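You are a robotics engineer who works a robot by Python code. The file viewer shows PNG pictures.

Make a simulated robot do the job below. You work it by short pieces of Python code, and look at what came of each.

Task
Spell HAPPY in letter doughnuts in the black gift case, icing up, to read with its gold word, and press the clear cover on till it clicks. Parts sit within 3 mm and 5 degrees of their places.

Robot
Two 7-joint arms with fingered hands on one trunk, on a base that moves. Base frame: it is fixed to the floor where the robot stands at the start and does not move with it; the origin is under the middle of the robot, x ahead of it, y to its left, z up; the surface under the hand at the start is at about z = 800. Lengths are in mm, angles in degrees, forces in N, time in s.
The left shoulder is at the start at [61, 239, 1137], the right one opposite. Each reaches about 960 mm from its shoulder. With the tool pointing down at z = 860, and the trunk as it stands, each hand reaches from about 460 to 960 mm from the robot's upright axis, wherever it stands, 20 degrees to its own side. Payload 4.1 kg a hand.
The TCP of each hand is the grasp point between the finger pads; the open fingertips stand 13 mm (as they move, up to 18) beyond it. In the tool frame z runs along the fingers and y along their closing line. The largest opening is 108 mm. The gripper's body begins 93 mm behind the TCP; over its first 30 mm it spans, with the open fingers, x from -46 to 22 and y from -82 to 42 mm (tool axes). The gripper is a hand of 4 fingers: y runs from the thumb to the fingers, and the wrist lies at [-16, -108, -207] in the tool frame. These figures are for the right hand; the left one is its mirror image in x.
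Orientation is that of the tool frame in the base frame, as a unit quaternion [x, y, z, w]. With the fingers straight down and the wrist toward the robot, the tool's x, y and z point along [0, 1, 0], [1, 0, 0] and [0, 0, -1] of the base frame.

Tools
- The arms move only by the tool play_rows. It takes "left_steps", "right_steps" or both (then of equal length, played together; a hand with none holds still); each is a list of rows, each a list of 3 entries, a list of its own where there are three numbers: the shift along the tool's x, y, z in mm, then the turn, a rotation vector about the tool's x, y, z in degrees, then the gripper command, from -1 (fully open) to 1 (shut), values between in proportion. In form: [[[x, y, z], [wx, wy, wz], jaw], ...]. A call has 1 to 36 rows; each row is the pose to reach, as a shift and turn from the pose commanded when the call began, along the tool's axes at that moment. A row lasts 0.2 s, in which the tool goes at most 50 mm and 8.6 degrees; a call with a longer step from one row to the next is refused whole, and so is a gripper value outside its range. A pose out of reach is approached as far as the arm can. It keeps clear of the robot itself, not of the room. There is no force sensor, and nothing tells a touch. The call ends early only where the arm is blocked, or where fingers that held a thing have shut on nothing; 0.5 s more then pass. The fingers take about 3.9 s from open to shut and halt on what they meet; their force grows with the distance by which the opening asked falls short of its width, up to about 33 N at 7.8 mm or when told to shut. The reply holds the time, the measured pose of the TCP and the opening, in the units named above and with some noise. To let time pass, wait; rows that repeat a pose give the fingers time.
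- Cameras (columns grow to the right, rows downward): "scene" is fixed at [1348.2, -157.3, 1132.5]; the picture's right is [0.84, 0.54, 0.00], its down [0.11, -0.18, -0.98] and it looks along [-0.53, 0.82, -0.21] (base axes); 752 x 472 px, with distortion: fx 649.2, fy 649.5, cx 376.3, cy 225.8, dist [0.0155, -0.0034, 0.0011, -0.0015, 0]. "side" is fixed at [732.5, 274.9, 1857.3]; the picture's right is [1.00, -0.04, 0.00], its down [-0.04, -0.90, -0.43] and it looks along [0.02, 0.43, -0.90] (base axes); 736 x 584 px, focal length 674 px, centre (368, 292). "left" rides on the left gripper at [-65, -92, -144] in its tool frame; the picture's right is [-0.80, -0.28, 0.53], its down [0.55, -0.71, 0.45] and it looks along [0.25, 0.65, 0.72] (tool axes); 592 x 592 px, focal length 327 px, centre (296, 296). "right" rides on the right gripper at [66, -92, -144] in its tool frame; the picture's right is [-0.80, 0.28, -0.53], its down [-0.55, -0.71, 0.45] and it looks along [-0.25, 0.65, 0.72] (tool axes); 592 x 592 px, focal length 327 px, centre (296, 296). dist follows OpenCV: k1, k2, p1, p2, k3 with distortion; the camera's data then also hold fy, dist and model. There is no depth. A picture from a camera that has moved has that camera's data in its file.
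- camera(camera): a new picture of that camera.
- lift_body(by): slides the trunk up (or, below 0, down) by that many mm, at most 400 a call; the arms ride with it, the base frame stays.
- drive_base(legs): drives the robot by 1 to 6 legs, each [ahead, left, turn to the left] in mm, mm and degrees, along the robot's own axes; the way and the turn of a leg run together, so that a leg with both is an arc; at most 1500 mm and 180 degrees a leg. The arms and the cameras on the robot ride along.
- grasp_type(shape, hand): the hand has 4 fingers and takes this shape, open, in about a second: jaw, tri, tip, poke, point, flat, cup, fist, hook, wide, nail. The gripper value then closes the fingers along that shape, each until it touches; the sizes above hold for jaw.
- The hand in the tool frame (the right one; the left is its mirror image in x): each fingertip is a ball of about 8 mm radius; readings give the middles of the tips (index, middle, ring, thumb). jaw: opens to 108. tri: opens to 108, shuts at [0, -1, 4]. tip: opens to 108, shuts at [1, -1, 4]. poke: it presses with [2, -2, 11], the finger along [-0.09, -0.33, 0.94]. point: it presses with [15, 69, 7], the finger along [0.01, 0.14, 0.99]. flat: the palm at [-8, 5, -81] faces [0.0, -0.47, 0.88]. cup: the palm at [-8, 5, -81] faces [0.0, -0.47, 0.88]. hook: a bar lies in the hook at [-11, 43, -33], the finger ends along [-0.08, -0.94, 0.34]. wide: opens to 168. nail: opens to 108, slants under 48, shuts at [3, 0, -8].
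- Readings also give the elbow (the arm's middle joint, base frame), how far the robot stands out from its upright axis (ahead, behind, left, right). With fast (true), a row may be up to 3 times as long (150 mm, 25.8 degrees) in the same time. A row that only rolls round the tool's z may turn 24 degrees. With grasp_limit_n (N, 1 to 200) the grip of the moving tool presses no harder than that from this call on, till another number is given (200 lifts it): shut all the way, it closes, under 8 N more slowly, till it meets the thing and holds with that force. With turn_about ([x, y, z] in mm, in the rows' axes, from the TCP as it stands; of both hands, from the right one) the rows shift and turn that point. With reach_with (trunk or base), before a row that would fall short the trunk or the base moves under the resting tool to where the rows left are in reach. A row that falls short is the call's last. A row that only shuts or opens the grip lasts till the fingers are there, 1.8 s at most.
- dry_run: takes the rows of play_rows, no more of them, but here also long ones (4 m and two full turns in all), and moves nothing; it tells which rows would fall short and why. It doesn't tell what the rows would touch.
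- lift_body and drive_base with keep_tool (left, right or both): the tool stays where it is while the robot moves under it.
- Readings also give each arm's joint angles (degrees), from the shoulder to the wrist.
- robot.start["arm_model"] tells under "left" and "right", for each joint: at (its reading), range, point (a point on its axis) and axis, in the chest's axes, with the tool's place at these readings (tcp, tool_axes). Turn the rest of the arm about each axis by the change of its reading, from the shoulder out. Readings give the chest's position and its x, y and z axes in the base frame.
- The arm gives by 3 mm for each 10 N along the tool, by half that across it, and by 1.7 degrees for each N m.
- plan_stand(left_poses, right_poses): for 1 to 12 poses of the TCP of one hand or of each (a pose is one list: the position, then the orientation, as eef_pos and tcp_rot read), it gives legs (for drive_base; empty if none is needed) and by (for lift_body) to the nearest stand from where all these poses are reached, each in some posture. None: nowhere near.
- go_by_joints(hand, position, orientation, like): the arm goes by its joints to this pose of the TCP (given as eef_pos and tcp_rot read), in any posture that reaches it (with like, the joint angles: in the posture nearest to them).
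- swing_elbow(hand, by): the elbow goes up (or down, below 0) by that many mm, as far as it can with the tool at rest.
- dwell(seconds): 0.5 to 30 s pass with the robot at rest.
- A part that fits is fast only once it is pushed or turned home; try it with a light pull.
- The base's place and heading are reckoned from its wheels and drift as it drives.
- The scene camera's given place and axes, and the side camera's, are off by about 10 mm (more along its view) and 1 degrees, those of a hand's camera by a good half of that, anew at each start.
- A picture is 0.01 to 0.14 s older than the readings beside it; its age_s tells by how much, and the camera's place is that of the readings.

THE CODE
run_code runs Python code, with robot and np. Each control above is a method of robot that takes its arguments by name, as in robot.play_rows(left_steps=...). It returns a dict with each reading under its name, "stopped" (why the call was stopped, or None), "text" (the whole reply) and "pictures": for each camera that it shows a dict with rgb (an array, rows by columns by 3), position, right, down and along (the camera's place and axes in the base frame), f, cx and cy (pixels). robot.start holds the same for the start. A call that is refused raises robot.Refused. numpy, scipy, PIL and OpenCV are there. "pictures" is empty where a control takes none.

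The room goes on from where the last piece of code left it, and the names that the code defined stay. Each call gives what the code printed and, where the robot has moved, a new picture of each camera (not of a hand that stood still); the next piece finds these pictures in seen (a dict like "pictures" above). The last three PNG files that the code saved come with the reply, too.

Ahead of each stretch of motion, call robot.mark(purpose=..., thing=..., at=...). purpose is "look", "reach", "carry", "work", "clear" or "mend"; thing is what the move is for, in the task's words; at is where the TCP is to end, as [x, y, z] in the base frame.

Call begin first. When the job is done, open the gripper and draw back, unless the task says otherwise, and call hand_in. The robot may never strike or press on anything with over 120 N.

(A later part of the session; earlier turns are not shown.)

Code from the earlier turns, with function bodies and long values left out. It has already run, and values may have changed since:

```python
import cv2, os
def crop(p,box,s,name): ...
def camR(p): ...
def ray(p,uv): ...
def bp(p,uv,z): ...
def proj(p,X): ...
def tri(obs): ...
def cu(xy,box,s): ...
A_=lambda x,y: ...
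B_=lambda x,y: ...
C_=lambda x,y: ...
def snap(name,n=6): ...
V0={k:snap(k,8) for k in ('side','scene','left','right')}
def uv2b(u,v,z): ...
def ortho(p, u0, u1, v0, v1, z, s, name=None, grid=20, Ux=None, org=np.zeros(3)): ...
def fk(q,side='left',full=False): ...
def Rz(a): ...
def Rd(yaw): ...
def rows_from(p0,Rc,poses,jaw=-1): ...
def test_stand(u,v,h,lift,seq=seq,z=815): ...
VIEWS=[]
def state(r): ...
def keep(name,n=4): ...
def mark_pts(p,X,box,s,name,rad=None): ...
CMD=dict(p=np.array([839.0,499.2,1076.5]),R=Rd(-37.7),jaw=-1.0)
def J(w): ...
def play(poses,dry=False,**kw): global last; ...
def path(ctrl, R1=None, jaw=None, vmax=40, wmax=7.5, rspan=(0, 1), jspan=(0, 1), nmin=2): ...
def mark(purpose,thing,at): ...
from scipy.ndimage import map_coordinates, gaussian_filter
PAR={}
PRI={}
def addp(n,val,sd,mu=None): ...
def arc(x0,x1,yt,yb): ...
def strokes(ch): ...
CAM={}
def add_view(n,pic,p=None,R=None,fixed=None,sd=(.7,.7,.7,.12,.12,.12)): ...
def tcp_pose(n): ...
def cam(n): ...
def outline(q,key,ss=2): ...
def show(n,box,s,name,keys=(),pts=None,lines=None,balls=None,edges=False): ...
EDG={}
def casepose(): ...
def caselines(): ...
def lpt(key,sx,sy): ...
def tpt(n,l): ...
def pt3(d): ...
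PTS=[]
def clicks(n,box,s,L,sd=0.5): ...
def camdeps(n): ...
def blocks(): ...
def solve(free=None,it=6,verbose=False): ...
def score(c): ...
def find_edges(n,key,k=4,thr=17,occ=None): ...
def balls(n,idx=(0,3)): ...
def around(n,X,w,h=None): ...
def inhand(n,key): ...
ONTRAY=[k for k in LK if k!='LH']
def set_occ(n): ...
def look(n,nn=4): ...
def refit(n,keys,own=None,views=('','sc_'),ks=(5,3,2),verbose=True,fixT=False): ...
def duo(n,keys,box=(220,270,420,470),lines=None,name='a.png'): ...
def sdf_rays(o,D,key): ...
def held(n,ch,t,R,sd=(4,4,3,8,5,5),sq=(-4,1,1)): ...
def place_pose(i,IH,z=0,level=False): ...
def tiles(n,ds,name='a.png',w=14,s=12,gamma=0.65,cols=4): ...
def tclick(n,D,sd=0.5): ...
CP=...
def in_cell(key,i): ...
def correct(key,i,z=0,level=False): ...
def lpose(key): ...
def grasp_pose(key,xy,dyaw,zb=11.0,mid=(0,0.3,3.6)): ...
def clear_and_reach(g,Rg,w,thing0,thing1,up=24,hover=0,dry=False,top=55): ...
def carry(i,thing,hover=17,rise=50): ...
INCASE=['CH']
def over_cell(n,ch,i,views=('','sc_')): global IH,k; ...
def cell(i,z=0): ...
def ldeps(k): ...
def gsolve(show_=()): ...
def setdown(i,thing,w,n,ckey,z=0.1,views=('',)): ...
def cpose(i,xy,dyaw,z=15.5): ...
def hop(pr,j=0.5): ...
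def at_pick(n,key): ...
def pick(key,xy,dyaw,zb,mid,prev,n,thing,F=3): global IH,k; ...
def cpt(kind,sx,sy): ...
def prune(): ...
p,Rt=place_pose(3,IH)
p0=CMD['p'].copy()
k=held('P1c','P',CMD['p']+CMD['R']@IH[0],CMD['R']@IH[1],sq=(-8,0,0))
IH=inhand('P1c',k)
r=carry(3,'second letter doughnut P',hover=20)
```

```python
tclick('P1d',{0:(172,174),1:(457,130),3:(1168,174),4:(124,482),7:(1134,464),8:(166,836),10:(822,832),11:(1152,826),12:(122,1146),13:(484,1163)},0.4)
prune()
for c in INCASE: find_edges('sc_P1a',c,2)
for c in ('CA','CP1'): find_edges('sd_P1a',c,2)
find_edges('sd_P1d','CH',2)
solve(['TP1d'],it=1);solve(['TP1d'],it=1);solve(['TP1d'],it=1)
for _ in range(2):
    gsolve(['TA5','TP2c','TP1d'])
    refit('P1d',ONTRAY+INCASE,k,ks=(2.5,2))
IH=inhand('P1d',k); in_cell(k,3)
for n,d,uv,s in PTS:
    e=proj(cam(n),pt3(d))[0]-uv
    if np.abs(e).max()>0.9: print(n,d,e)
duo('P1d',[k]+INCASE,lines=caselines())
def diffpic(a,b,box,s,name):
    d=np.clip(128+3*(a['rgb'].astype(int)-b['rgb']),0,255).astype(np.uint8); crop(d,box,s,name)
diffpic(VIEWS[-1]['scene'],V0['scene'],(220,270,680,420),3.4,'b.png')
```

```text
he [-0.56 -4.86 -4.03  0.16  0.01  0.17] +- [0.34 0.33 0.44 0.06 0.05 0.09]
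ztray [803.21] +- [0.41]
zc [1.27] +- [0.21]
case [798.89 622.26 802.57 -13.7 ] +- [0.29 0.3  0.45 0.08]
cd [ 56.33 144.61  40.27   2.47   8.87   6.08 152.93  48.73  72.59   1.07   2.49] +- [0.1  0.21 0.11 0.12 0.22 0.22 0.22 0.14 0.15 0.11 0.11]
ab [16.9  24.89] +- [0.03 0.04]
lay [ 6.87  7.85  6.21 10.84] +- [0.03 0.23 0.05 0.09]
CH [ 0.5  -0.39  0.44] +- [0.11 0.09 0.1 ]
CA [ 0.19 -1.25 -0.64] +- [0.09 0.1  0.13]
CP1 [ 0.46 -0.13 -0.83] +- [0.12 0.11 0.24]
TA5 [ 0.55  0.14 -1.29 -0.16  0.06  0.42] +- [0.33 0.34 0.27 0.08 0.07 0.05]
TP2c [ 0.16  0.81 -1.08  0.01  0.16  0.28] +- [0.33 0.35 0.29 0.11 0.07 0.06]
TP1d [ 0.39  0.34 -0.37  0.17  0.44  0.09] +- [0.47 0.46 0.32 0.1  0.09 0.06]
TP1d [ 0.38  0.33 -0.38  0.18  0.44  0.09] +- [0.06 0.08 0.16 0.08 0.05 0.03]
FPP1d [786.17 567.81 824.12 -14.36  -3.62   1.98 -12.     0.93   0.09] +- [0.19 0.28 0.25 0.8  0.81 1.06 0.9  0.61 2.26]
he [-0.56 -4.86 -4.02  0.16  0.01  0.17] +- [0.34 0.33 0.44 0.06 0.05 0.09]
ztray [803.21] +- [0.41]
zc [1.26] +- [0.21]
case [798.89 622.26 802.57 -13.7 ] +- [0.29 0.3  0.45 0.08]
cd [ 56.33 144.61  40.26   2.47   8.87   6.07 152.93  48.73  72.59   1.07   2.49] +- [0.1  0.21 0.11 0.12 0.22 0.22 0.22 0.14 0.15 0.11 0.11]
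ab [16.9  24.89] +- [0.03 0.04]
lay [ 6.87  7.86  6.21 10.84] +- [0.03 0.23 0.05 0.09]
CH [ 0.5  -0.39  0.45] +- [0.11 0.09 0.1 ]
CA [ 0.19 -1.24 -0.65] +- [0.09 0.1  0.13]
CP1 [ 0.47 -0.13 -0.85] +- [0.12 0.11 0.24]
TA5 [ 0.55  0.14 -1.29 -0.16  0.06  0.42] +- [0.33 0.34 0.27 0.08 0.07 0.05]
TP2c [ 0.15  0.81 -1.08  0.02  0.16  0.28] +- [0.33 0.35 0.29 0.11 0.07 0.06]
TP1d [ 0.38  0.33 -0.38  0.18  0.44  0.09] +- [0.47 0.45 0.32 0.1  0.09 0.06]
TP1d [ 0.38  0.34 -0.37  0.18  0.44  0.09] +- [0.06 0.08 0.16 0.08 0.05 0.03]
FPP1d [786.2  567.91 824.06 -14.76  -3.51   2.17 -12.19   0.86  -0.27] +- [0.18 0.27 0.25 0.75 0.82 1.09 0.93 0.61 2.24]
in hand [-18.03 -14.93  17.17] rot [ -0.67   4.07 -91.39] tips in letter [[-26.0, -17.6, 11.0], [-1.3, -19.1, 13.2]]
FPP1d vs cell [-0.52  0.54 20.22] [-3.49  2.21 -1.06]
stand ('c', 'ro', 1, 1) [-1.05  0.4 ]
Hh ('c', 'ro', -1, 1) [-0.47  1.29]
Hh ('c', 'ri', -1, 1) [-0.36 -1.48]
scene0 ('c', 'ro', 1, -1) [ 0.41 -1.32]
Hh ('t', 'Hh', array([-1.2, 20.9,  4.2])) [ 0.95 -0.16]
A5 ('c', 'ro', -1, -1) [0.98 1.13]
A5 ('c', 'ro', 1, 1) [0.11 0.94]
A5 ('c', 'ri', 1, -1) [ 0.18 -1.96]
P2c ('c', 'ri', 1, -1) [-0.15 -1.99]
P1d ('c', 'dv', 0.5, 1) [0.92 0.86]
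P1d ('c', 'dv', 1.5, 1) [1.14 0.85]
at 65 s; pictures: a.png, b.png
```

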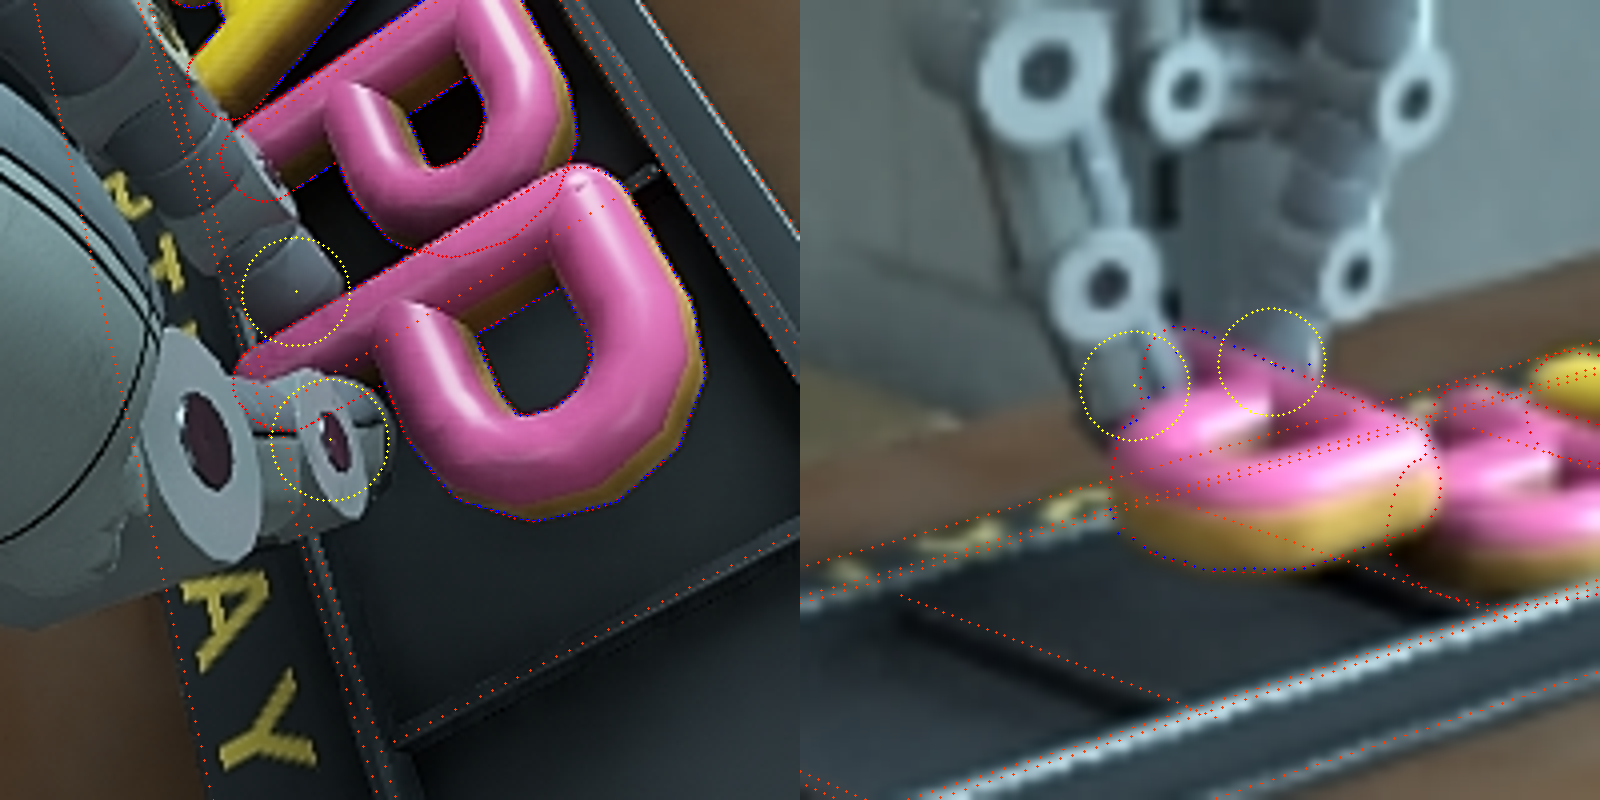

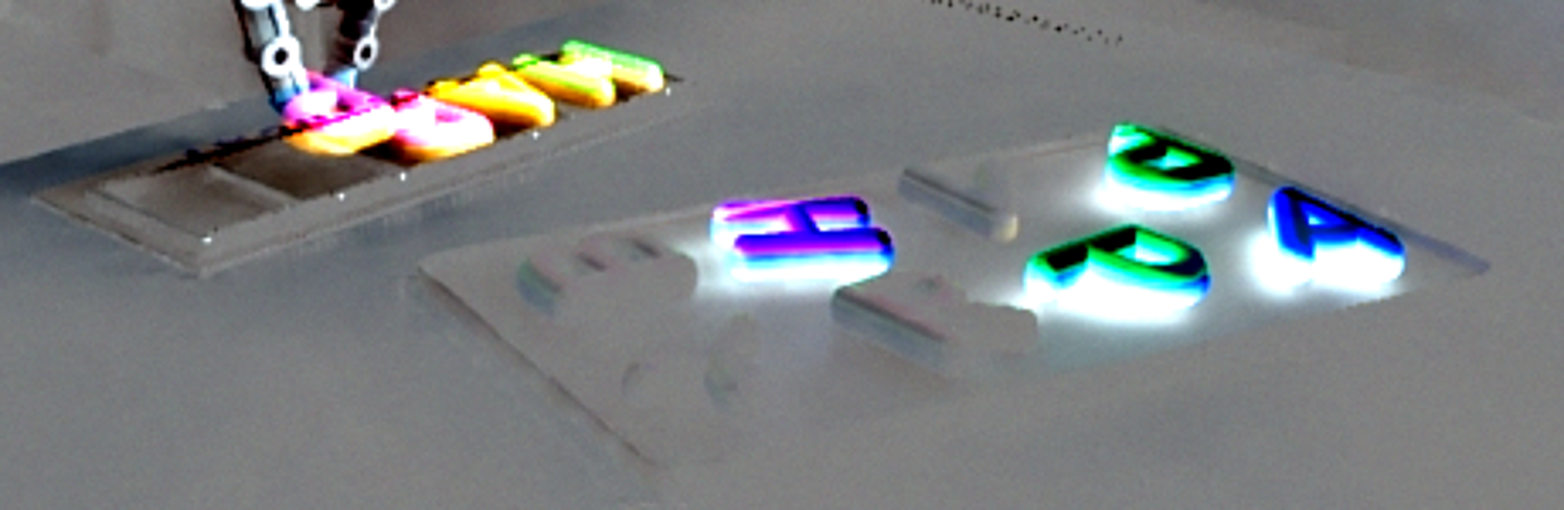

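```python
AIM=np.zeros(3)
def correct(key,i,z=0,level=False):
    t,R=lpose(key); c,Rc=cell(i,z); c=c+Rc@AIM; dR=Rc@R.T
    if not level: dR=Rz(np.degrees(np.arctan2(dR[1,0]-dR[0,1],dR[0,0]+dR[1,1])))
    return c+dR@(CMD['p']-t),dR@CMD['R']
AIM[:]=[-0.9,-0.2,0]
p,Rt=correct(k,3,0.3)
if 'every row' in play(path([p+[0,0,10],p],Rt,vmax=8,rspan=(0,.6))+[(p+[0,0,25],Rt,1),(p+[30,0,60],Rt,1)],dry=True)['text']:
    setdown(3,'second letter doughnut P',21,'P1e','CP2',z=0.3)
```

```text
7 rows: every row is in reach
rows 5 stopped None t 66.7 pos [769.1 584.2 823.5] err [-1.78 -2.29  1.66] roterr [0.04 0.34 0.06] w 9.1 
 tips [[-1.7, 11.0, 4.3], [9.6, -2.4, -59.9], [27.3, -5.5, -68.0], [0.3, -13.7, 2.9]] 
 q [ -36.5   93.3    4.7  140.6   57.7 -101.8  161.6] elbow [596.4, 772.2, 1162.2] chest [198.5, 299.6, 1134.0]
rows 1 stopped None t 68.2 pos [769.1 584.1 823. ] err [-1.78 -2.39  1.16] roterr [-0.08  0.35  0.06] w 22.7 
 tips [[-0.2, 19.0, 4.4], [8.7, -1.3, -56.2], [27.1, -8.0, -62.1], [0.6, -19.1, 2.6]] 
 q [ -36.5   93.3    4.7  140.6   57.7 -101.7  161.6] elbow [595.3, 773.3, 1161.7] chest [198.8, 299.6, 1134.0]
20 P1e cam in tool [ -65.19  -91.11 -144.44] [ -34.33  -48.27 -141.26]
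  cam-derived tcp - cmd [-2.28 -1.61  1.48] [0.02 0.37 0.03]
TP1e [-1.66  0.54  0.32  0.21  0.66  0.11] +- [0.11 0.24 0.28 0.08 0.05 0.06]
CP2 [ 2.98 -2.04  1.59] +- [0.17 0.15 0.43]
in hand [-18.19 -18.54  18.09] rot [  0.49  -0.59 -89.87] tips in letter [[-37.6, -17.7, 14.0], [0.5, -18.6, 15.7]]
at 68 s; pictures: scene, left, side, a.png
```

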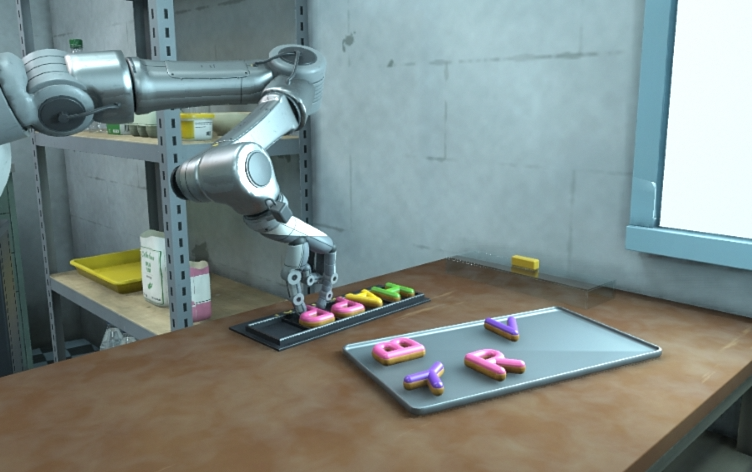

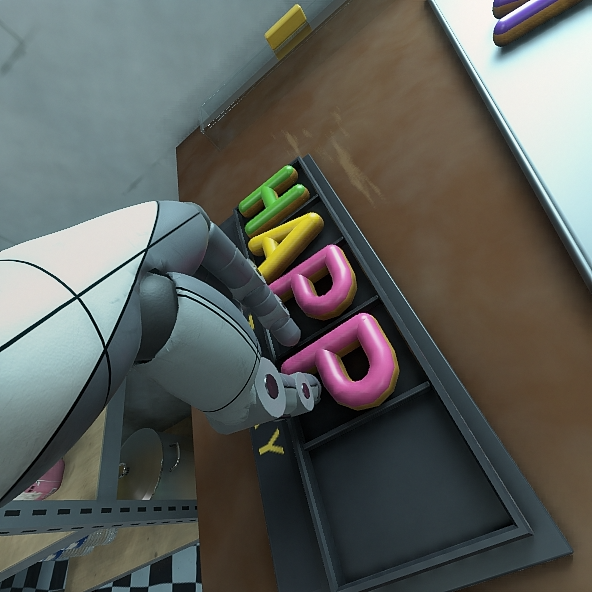

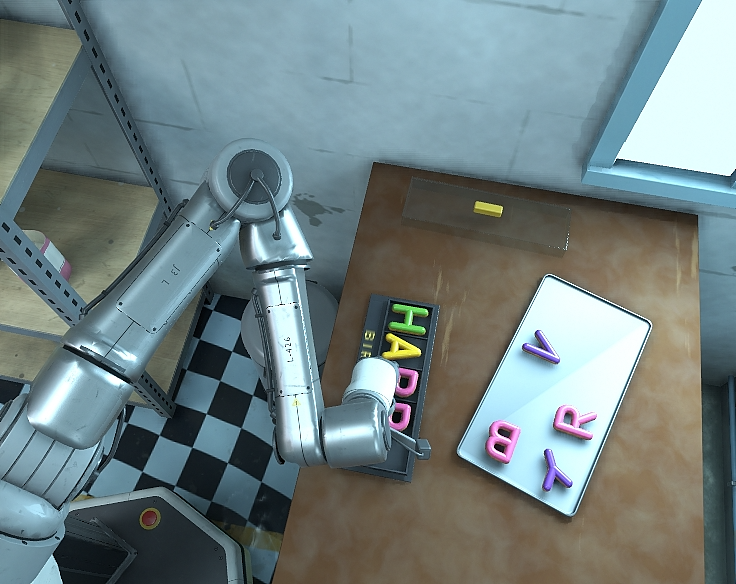

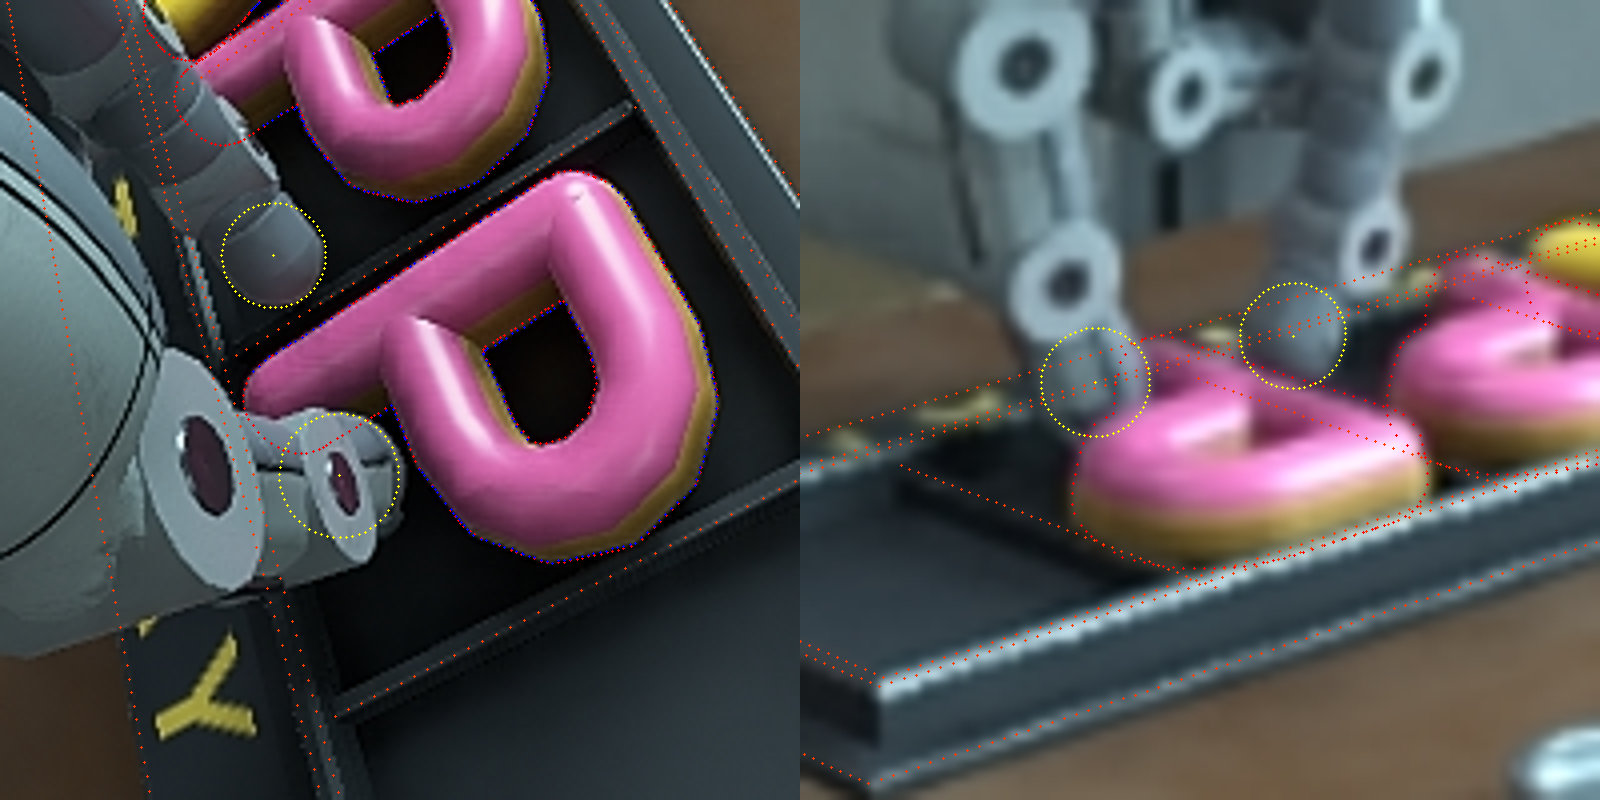

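```python
tiles('P1e',CP,'b.png')
```

```text
at 68 s; pictures: b.png
```

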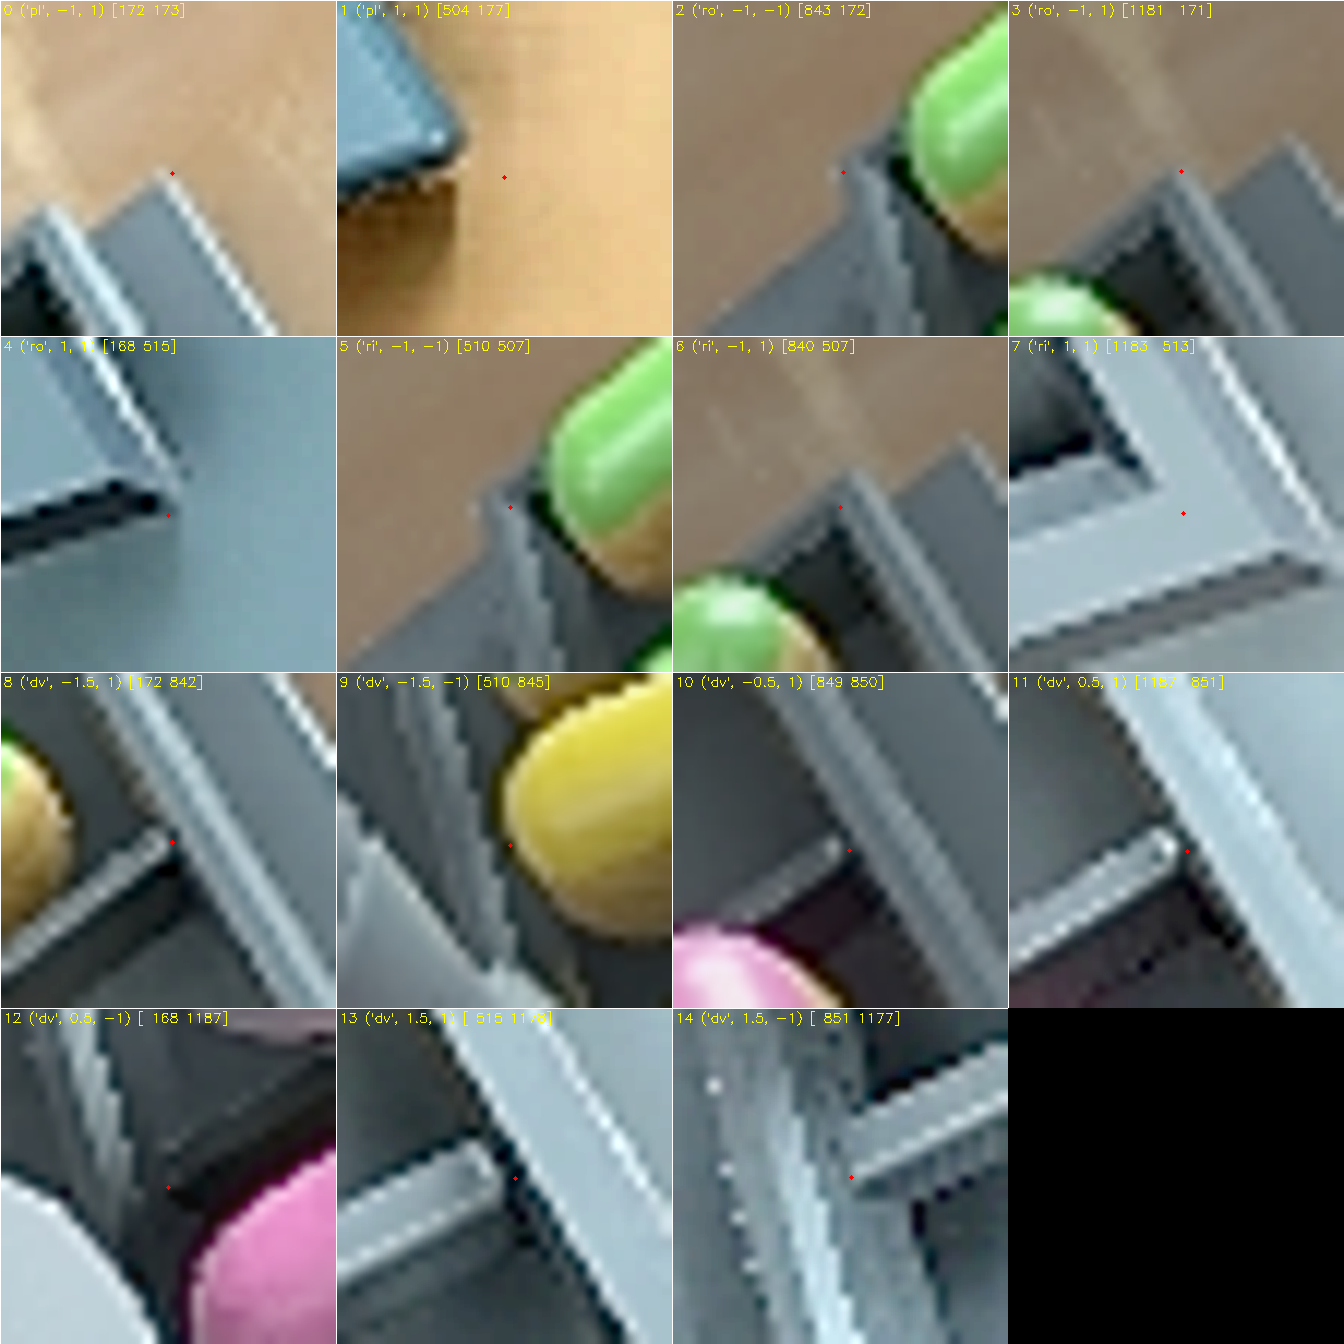

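```python
tclick('P1e',{0:(165,168),1:(468,142),3:(1176,165),4:(118,479),7:(1154,486),8:(168,837),10:(842,846),11:(1174,840),12:(166,1169),13:(496,1160),14:(842,1156)},0.4)
prune(); PRI['TP1e'][1][:]=[1,1,1,.25,.25,.25]; PRI['TP1e'][0][:]=0
for _ in range(3): solve(['TP1e','CP2'],it=1)
gsolve(['TP1e']); IH=inhand('P1e','CP2')
def track(a,b):
    L=[(d,uv) for n,d,uv,s in PTS if n==a and d[0]=='c']
    g=lambda n:(255*(cv2.cvtColor(CAM[n]['pic']['rgb'],cv2.COLOR_RGB2GRAY)/255.)**.6).astype(np.uint8)
    p0=np.array([uv-.5 for d,uv in L],np.float32); p1=np.array([uv-.5+proj(cam(b),pt3(d))[0]-proj(cam(a),pt3(d))[0] for d,uv in L],np.float32)
    p2,st_,er=cv2.calcOpticalFlowPyrLK(g(a),g(b),p0,p1.copy(),winSize=(13,13),maxLevel=1,flags=cv2.OPTFLOW_USE_INITIAL_FLOW)
    for (d,uv),u,s,u1 in zip(L,p2,st_,p1):
        if s and np.linalg.norm(u-u1)<7 and 3<u.min() and u.max()<589: PTS.append((b,d,u.astype(float)+.5,0.4))
    for _ in range(3): solve(['T'+b],it=1)
    print('tracked res',[np.abs(proj(cam(b),pt3(d))[0]-uv).max().round(1).item() for n,d,uv,s in PTS if n==b])
c,Rc=cell(3); g=CMD['p']+[0,0,-1.5]
mark('mend','second letter doughnut P',g+Rc@np.array([-PAR['CP2'][0],-PAR['CP2'][1],0]))
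r=play([(g,CMD['R'],CMD['jaw']),(g,CMD['R'],1.0)],grasp_limit_n=3)
old=lpose('CP2'); INCASE.remove('CP2')
for e in [e for e in EDG if e[1]=='CP2']: EDG.pop(e)
look('P1f'); PRI['TP1f'][1][:]=[1,1,1,.25,.25,.25]; PAR['TP1f'][:]=PAR['TP1e']; track('P1e','P1f')
k=held('P1f','P',*old,sd=(3,3,1,8,3,3)); refit('P1f',ONTRAY+INCASE,k); IH=inhand('P1f',k); in_cell(k,3); duo('P1f',[k]+INCASE,lines=caselines())
```

```text
he [-0.52 -4.74 -3.97  0.17  0.04  0.15] +- [0.32 0.31 0.43 0.06 0.05 0.09]
ztray [803.28] +- [0.41]
zc [0.98] +- [0.19]
case [799.06 622.41 802.67 -13.68] +- [0.27 0.28 0.44 0.08]
cd [ 56.21 144.41  40.17   2.4    8.94   6.15 152.8   48.71  72.52   1.11   2.39] +- [0.09 0.2  0.1  0.1  0.2  0.2  0.21 0.12 0.15 0.1  0.09]
ab [16.89 24.89] +- [0.03 0.04]
lay [ 6.86  7.9   6.21 10.85] +- [0.02 0.22 0.05 0.09]
CH [ 0.47 -0.31  0.45] +- [0.1  0.08 0.09]
CA [ 0.29 -1.16 -0.67] +- [0.08 0.09 0.13]
CP1 [ 0.68 -0.09 -0.87] +- [0.1  0.09 0.23]
CP2 [ 3.6  -1.94  1.41] +- [0.15 0.12 0.42]
TP1e [-1.32 -0.23  0.71  0.12  0.62  0.16] +- [0.43 0.42 0.28 0.09 0.08 0.06]
in hand [-17.91 -18.17  18.71] rot [  0.51  -0.48 -90.08] tips in letter [[-37.1, -17.6, 14.5], [1.0, -18.3, 16.3]]
rows 2 stopped None t 69.7 pos [769.2 586.1 821.8] err [-1.68 -0.39  1.46] roterr [0.04 0.34 0.06] w 6.7 
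 tips [[-1.1, 12.1, 3.8], [8.6, -3.2, -54.2], [28.0, -7.9, -63.4], [-0.4, -13.2, 2.8]] 
 q [ -36.2   93.3    4.   140.3   57.4 -101.4  161.5] elbow [598.3, 771.3, 1159.5] chest [198.5, 299.6, 1134.0]
21 P1f cam in tool [ -66.92  -93.71 -143.94] [ -34.14  -48.32 -141.21]
  cam-derived tcp - cmd [-0.6  -2.5   1.16] [ 0.11  0.26 -0.08]
tracked res [0.4, 0.3, 1.2, 1.2, 0.1, 0.4, 0.7, 8.3]
TP1f [-0.12  1.11  4.22 -0.35  1.18  0.09] +- [0.07 0.09 0.19 0.09 0.05 0.04]
FPP1f [784.05 568.01 803.1  -15.38   2.56   0.09  -2.7    3.42  -0.55] +- [0.19 0.3  0.31 0.71 0.79 0.97 0.83 0.68 2.11]
in hand [-17.54 -16.1   21.3 ] rot [  3.38  -2.36 -93.1 ] tips in letter [[-27.5, -16.8, 18.2], [-2.2, -16.1, 19.5]]
FPP1f vs cell [ 0.2  -1.72 -0.55] [ 2.56  0.05 -1.69]
at 70 s; pictures: scene, left, side, a.png
```

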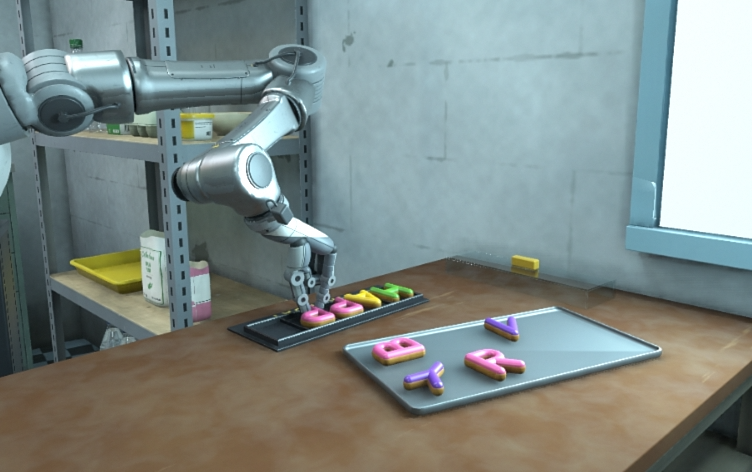

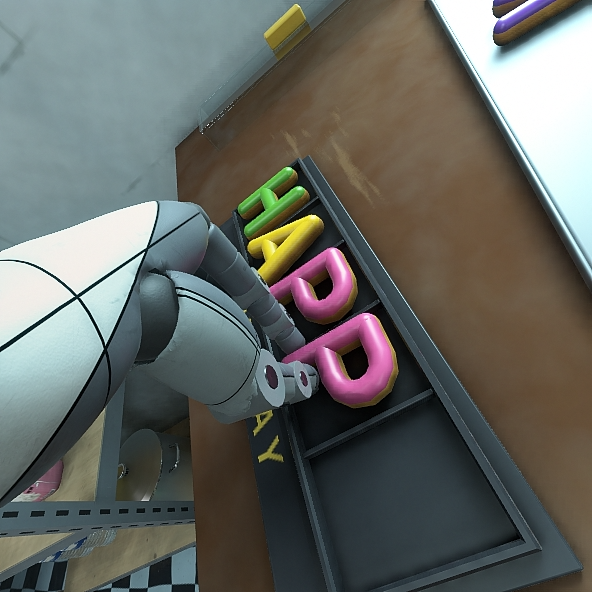

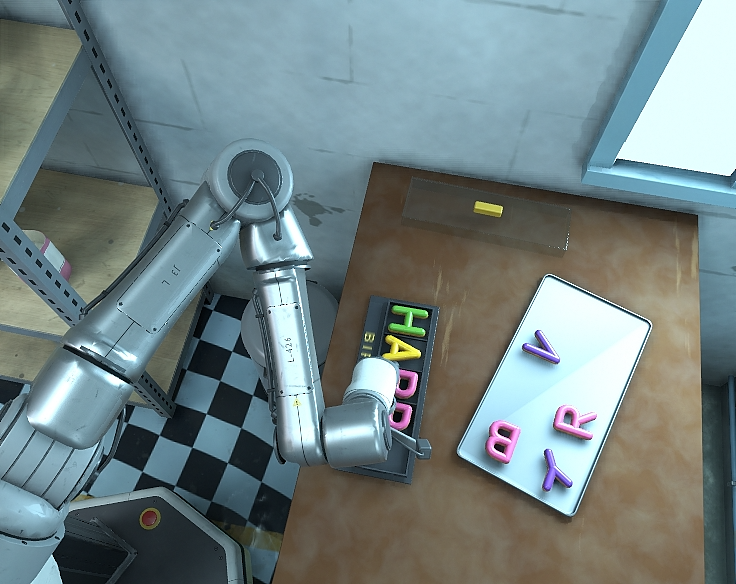

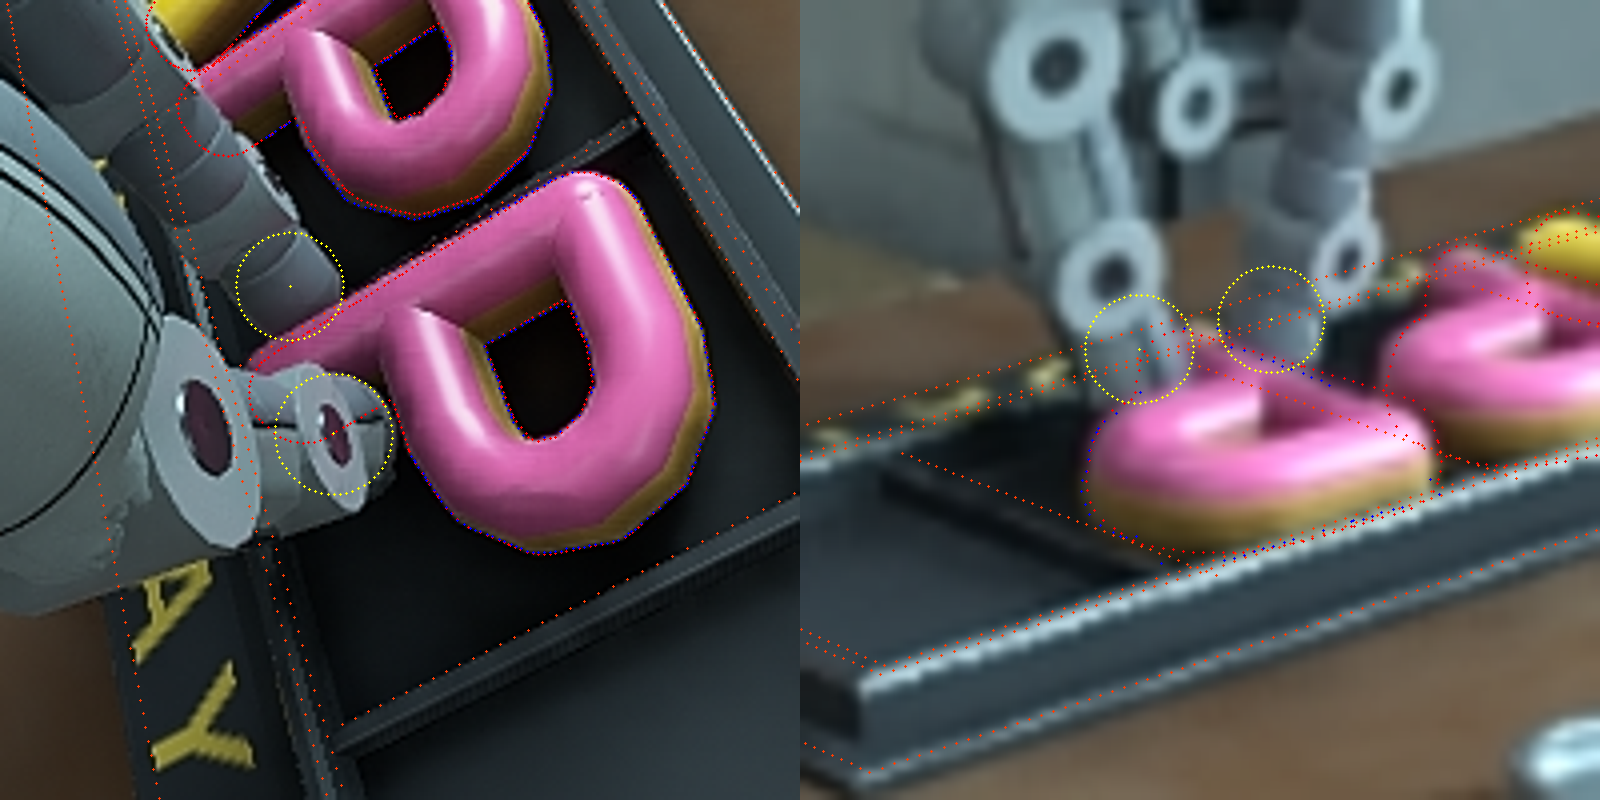

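```python
EP=[0]; CUR=[0]
def new_epoch(init=None):
    prev=PAR.get(f'dcase{CUR[0]}',np.zeros(3)); CUR[0]+=1; addp(f'dcase{CUR[0]}',prev if init is None else init,[6,6,3]); EP[0]=CUR[0]
def casepose():
    x=PAR['case']; d=PAR.get(f'dcase{EP[0]}',np.zeros(3)); return x[:3]+Rz(x[3]-90)@np.array([d[0],d[1],0]),Rz(x[3]-90+d[2])
_cam=cam
def cam(n): EP[0]=CAM[n].get('ep',0); return _cam(n)
def add_view(n,pic,p=None,R=None,fixed=None,sd=(1,1,1,.25,.25,.25)):
    CAM[n]=dict(pic=pic,p=p,R=R,fixed=fixed,ep=CUR[0])
    if fixed is None: addp('T'+n,np.zeros(6),sd)
def camdeps(n): return ({CAM[n]['fixed']} if CAM[n]['fixed'] else {'he','T'+n})|{f"dcase{CAM[n].get('ep',0)}"}
_solve=solve
def solve(*a,**kw): _solve(*a,**kw); EP[0]=CUR[0]
new_epoch([3.5,0,0])
for n in('P1f','sc_P1f','sd_P1f'): CAM[n]['ep']=1
PTS[:]=[x for x in PTS if x[0]!='P1f']
def track(a,b,win=13,tol=7,skip=lambda d:False):
    L=[(d,uv) for n,d,uv,s in PTS if n==a and d[0]=='c' and not skip(d)]
    def g(n):
        x=np.log(cv2.cvtColor(CAM[n]['pic']['rgb'],cv2.COLOR_RGB2GRAY)+10.); return np.clip(128+130*(x-gaussian_filter(x,6)),0,255).astype(np.uint8)
    p0=np.array([uv-.5 for d,uv in L],np.float32); p1=np.array([uv-.5+proj(cam(b),pt3(d))[0]-proj(cam(a),pt3(d))[0] for d,uv in L],np.float32)
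    ga,gb=g(a),g(b)
    p2,st_,er=cv2.calcOpticalFlowPyrLK(ga,gb,p0,p1.copy(),winSize=(win,win),maxLevel=1 if tol>3 else 0,flags=cv2.OPTFLOW_USE_INITIAL_FLOW); m=0
    for (d,uv),u0,u,s,u1 in zip(L,p0,p2,st_,p1):
        if not s or np.linalg.norm(u-u1)>tol: continue
        cc=np.corrcoef(cv2.getRectSubPix(ga,(win,win),tuple(map(float,u0))).ravel(),cv2.getRectSubPix(gb,(win,win),tuple(map(float,u))).ravel())[0,1]
        if cc>0.8: PTS.append((b,d,u.astype(float)+.5,0.4)); m+=1
    EP[0]=CUR[0]; print('tracked',b,m,'of',len(L))
def resid(*ns):
    for b in ns: print(b,[np.abs(proj(cam(b),pt3(d))[0]-uv).max().round(1).item() for n,d,uv,s in PTS if n==b])
    EP[0]=CUR[0]
PAR['TP1f'][:]=PAR['TP1e']; PRI['TP1f'][0][:]=PAR['TP1e']; PRI['TP1f'][1][:]=[.6,.6,.6,.1,.1,.1]
track('P1e','P1f'); track('scene0','sc_P1f',11,3); track('side0','sd_P1f',11,3,lambda d:d[1]=='dv')
for e in [e for e in EDG if e[0].endswith('P1f')]: EDG.pop(e)
for kk in (4,2,2):
    for c in ONTRAY+INCASE: find_edges('P1f',c,kk)
    solve(['TP1f','dcase1'],it=1); solve(['TP1f','dcase1'],verbose=kk==2)
resid('P1f','sc_P1f','sd_P1f')
k=held('P1f','P',*old,sd=(3,3,.5,8,2,2)); refit('P1f',ONTRAY+INCASE,k); IH=inhand('P1f',k); in_cell(k,3); duo('P1f',[k]+INCASE,lines=caselines()); tiles('P1f',CP,'b.png')
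c,Rc=cell(3); print([Rc.T@(b-c) for b in balls('P1f')])
```

```text
tracked P1f 10 of 11
tracked sc_P1f 8 of 13
tracked sd_P1f 1 of 4
TP1f [-0.37  0.18  0.54  0.17  0.56  0.23] +- [0.21 0.27 0.11 0.06 0.05 0.06]
dcase1 [3.44 0.34 0.12] +- [0.24 0.22 0.07]
TP1f [-0.36  0.18  0.54  0.17  0.56  0.23] +- [0.21 0.27 0.11 0.06 0.05 0.06]
dcase1 [3.44 0.35 0.12] +- [0.24 0.22 0.07]
P1f [0.6, 0.3, 0.3, 0.4, 0.3, 0.1, 0.1, 0.5, 0.4, 0.1]
sc_P1f [0.7, 0.5, 0.6, 1.4, 0.8, 0.1, 1.0, 0.9]
sd_P1f [0.4]
TP1f [-0.36  0.18  0.54  0.17  0.56  0.23] +- [0.05 0.05 0.11 0.06 0.04 0.02]
FPP1f [784.91 565.46 803.79 -16.35   1.59   0.22  -4.01   0.11  -1.54] +- [0.18 0.26 0.27 0.65 0.75 0.9  0.68 0.65 2.16]
in hand [-18.69 -17.73  16.89] rot [  1.84  -1.62 -94.22] tips in letter [[-28.5, -19.2, 13.7], [-3.2, -18.0, 14.8]]
FPP1f vs cell [-0.98 -0.74  0.14] [ 1.6   0.18 -2.79]
[array([-30.34, -18.94,  13.43]), array([ -5.03, -18.99,  14.42])]
at 70 s; pictures: a.png, b.png
```

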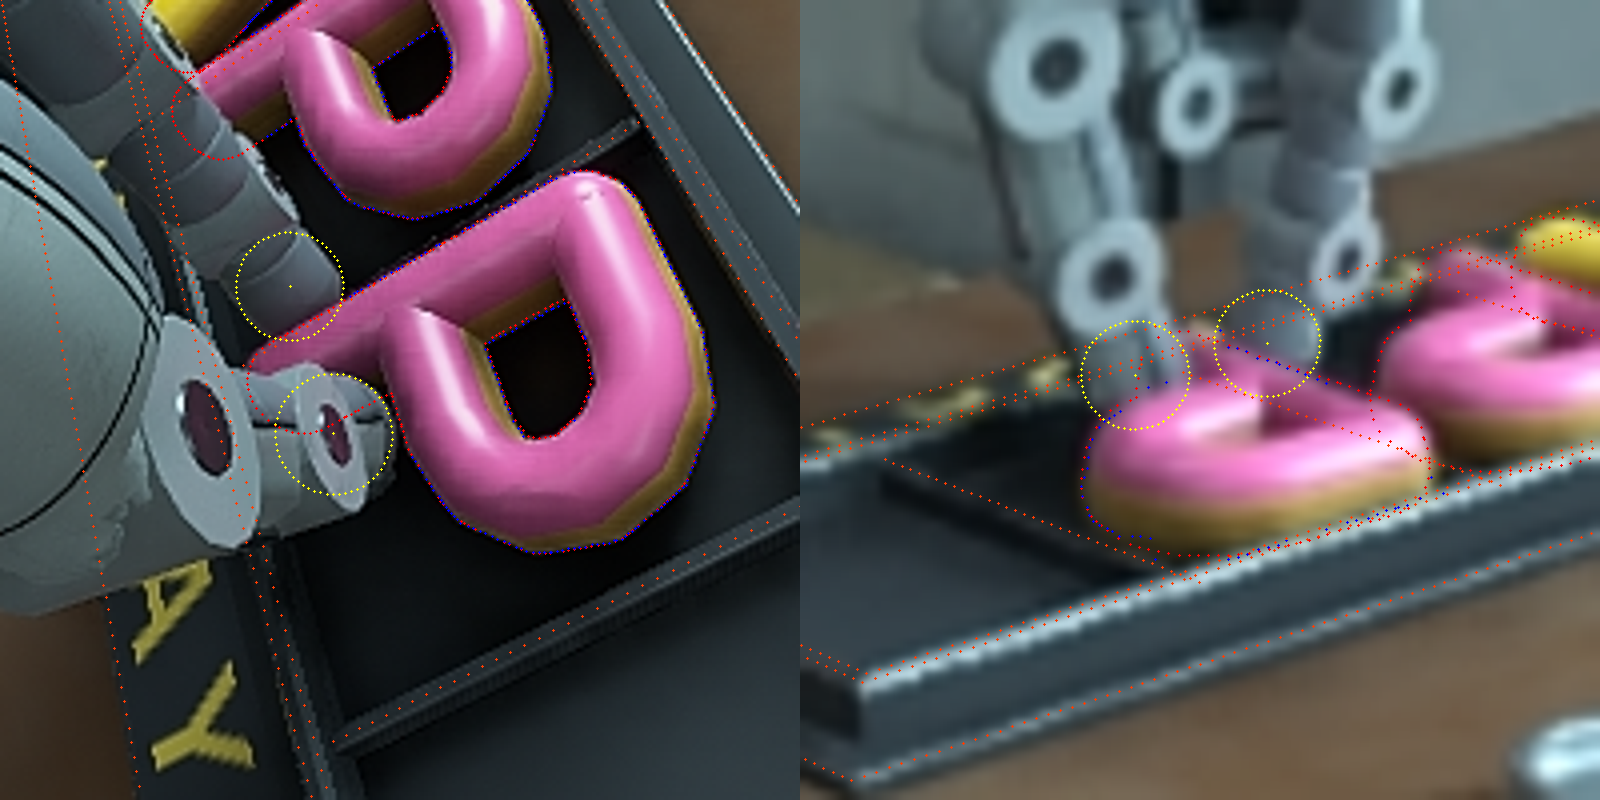

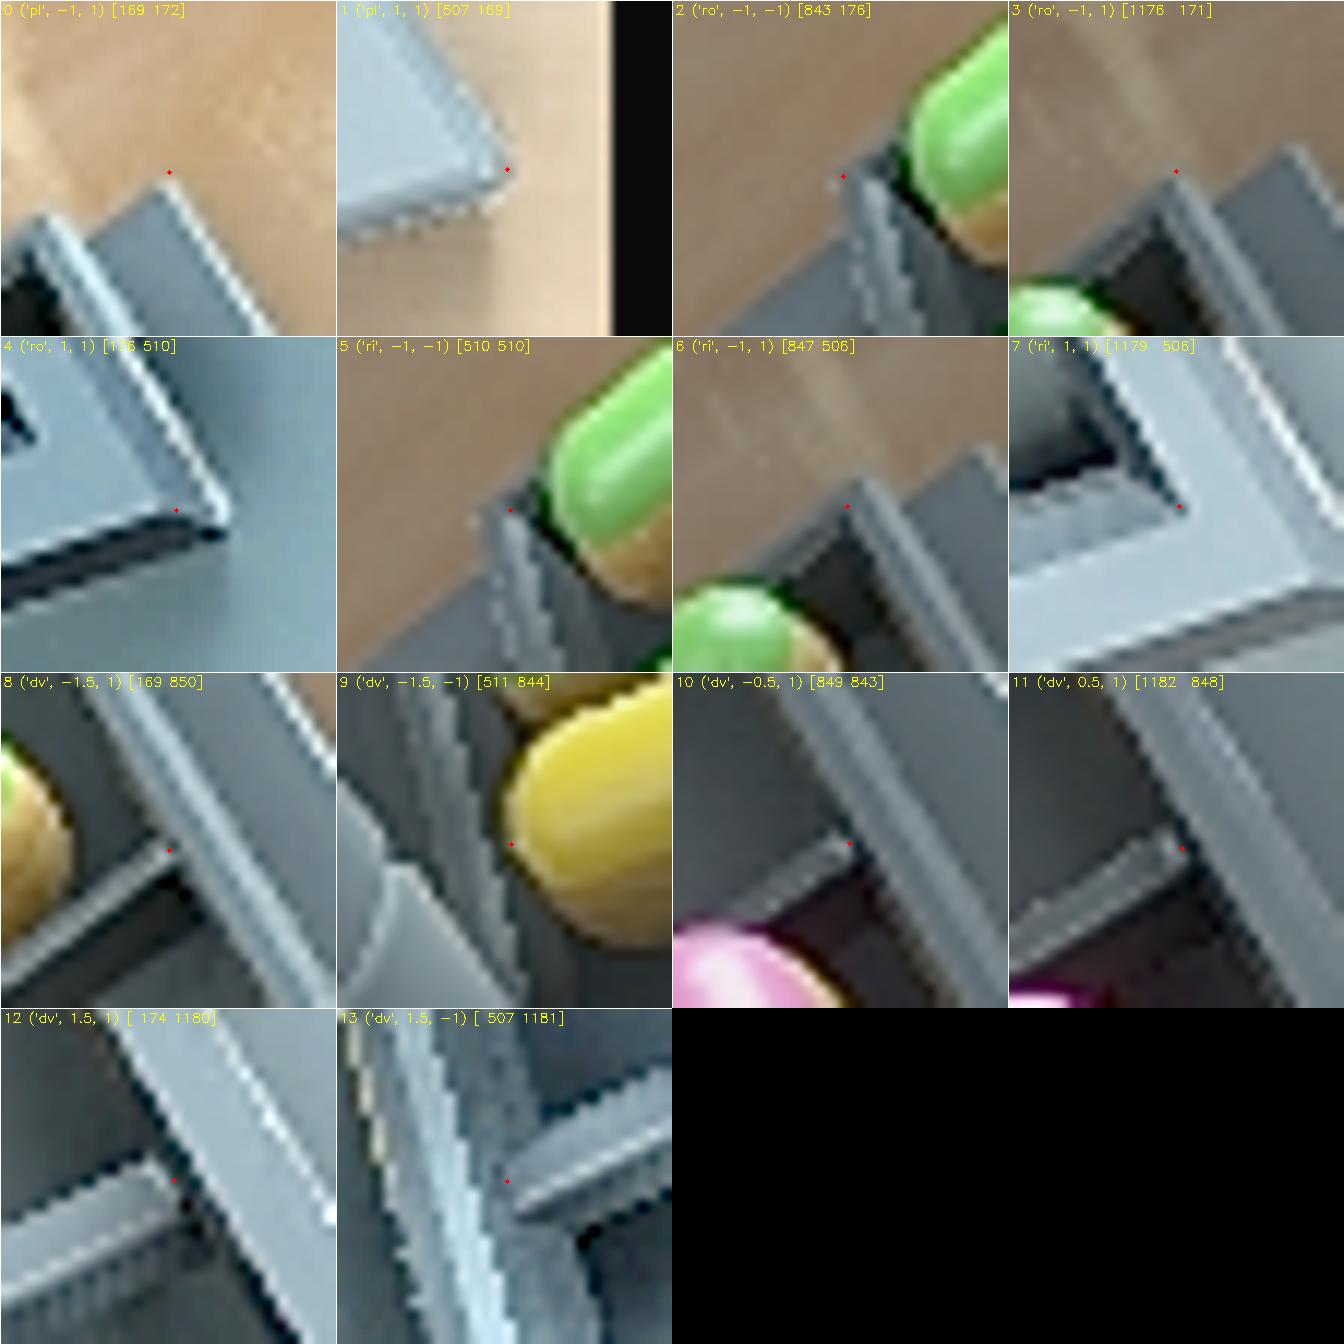

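```python
p=CMD['p']+[0.3,0,0.3]; Rt=Rz(2.0)@CMD['R']
mark('mend','second letter doughnut P',p)
r=play([(p,Rt,1.0),(p,Rt,J(21))]); look('P1g')
PAR['TP1g'][:]=PAR['TP1f']; PRI['TP1g'][0][:]=PAR['TP1f']; PRI['TP1g'][1][:]=[.8,.8,.8,.12,.12,.3]
new_epoch()
for n in('P1g','sc_P1g','sd_P1g'): CAM[n]['ep']=CUR[0]
def locate(n,ref,scref=None):
    track(ref,n)
    if scref: track(scref,'sc_'+n,11,3)
    for kk in (4,2,2):
        for c in ONTRAY+INCASE: find_edges(n,c,kk)
        solve(['T'+n,f'dcase{CUR[0]}'],it=1); solve(['T'+n,f'dcase{CUR[0]}'])
    print(PAR['T'+n],PAR[f'dcase{CUR[0]}']); resid(n,'sc_'+n)
locate('P1g','P1f','sc_P1f')
PAR['CP2'][:]=[0,0,0]; refit('P1g',ONTRAY+INCASE,'CP2',views=('',)); INCASE.append('CP2'); inhand('P1g','CP2'); duo('P1g',INCASE,lines=caselines())
```

```text
rows 2 stopped None t 71.4 pos [770.7 585.5 820.4] err [-0.48 -0.99 -0.24] roterr [0.03 0.34 0.03] w 22.2 
 tips [[0.0, 19.0, 4.8], [9.0, -4.4, -53.4], [26.8, -7.0, -60.1], [0.6, -19.1, 2.7]] 
 q [ -34.4   93.5    2.9  139.8   59.1 -102.1  163.2] elbow [598.3, 769.5, 1160.2] chest [198.8, 299.6, 1134.0]
22 P1g cam in tool [ -65.47  -93.6  -145.74] [ -34.35  -48.16 -141.26]
  cam-derived tcp - cmd [-1.31 -2.89  1.32] [ 0.06  0.42 -0.  ]
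tracked P1g 10 of 10
tracked sc_P1g 8 of 8
[ 0.06 -1.16 -0.14  0.19  0.64  0.39] [4.06 0.7  0.31]
P1g [0.7, 0.3, 0.3, 0.6, 0.1, 0.1, 0.3, 0.5, 0.2, 0.2]
sc_P1g [0.4, 0.3, 0.6, 1.1, 0.6, 0.2, 1.3, 0.6]
TP1g [ 0.06 -1.16 -0.15  0.2   0.64  0.38] +- [0.05 0.05 0.11 0.06 0.04 0.03]
CP2 [ 0.89 -0.29 -0.95] +- [0.12 0.1  0.42]
in hand [-17.91 -19.77  16.61] rot [  0.48  -0.58 -94.35] tips in letter [[-37.3, -20.7, 12.1], [0.7, -18.3, 14.1]]
at 71 s; pictures: scene, left, side, a.png
```

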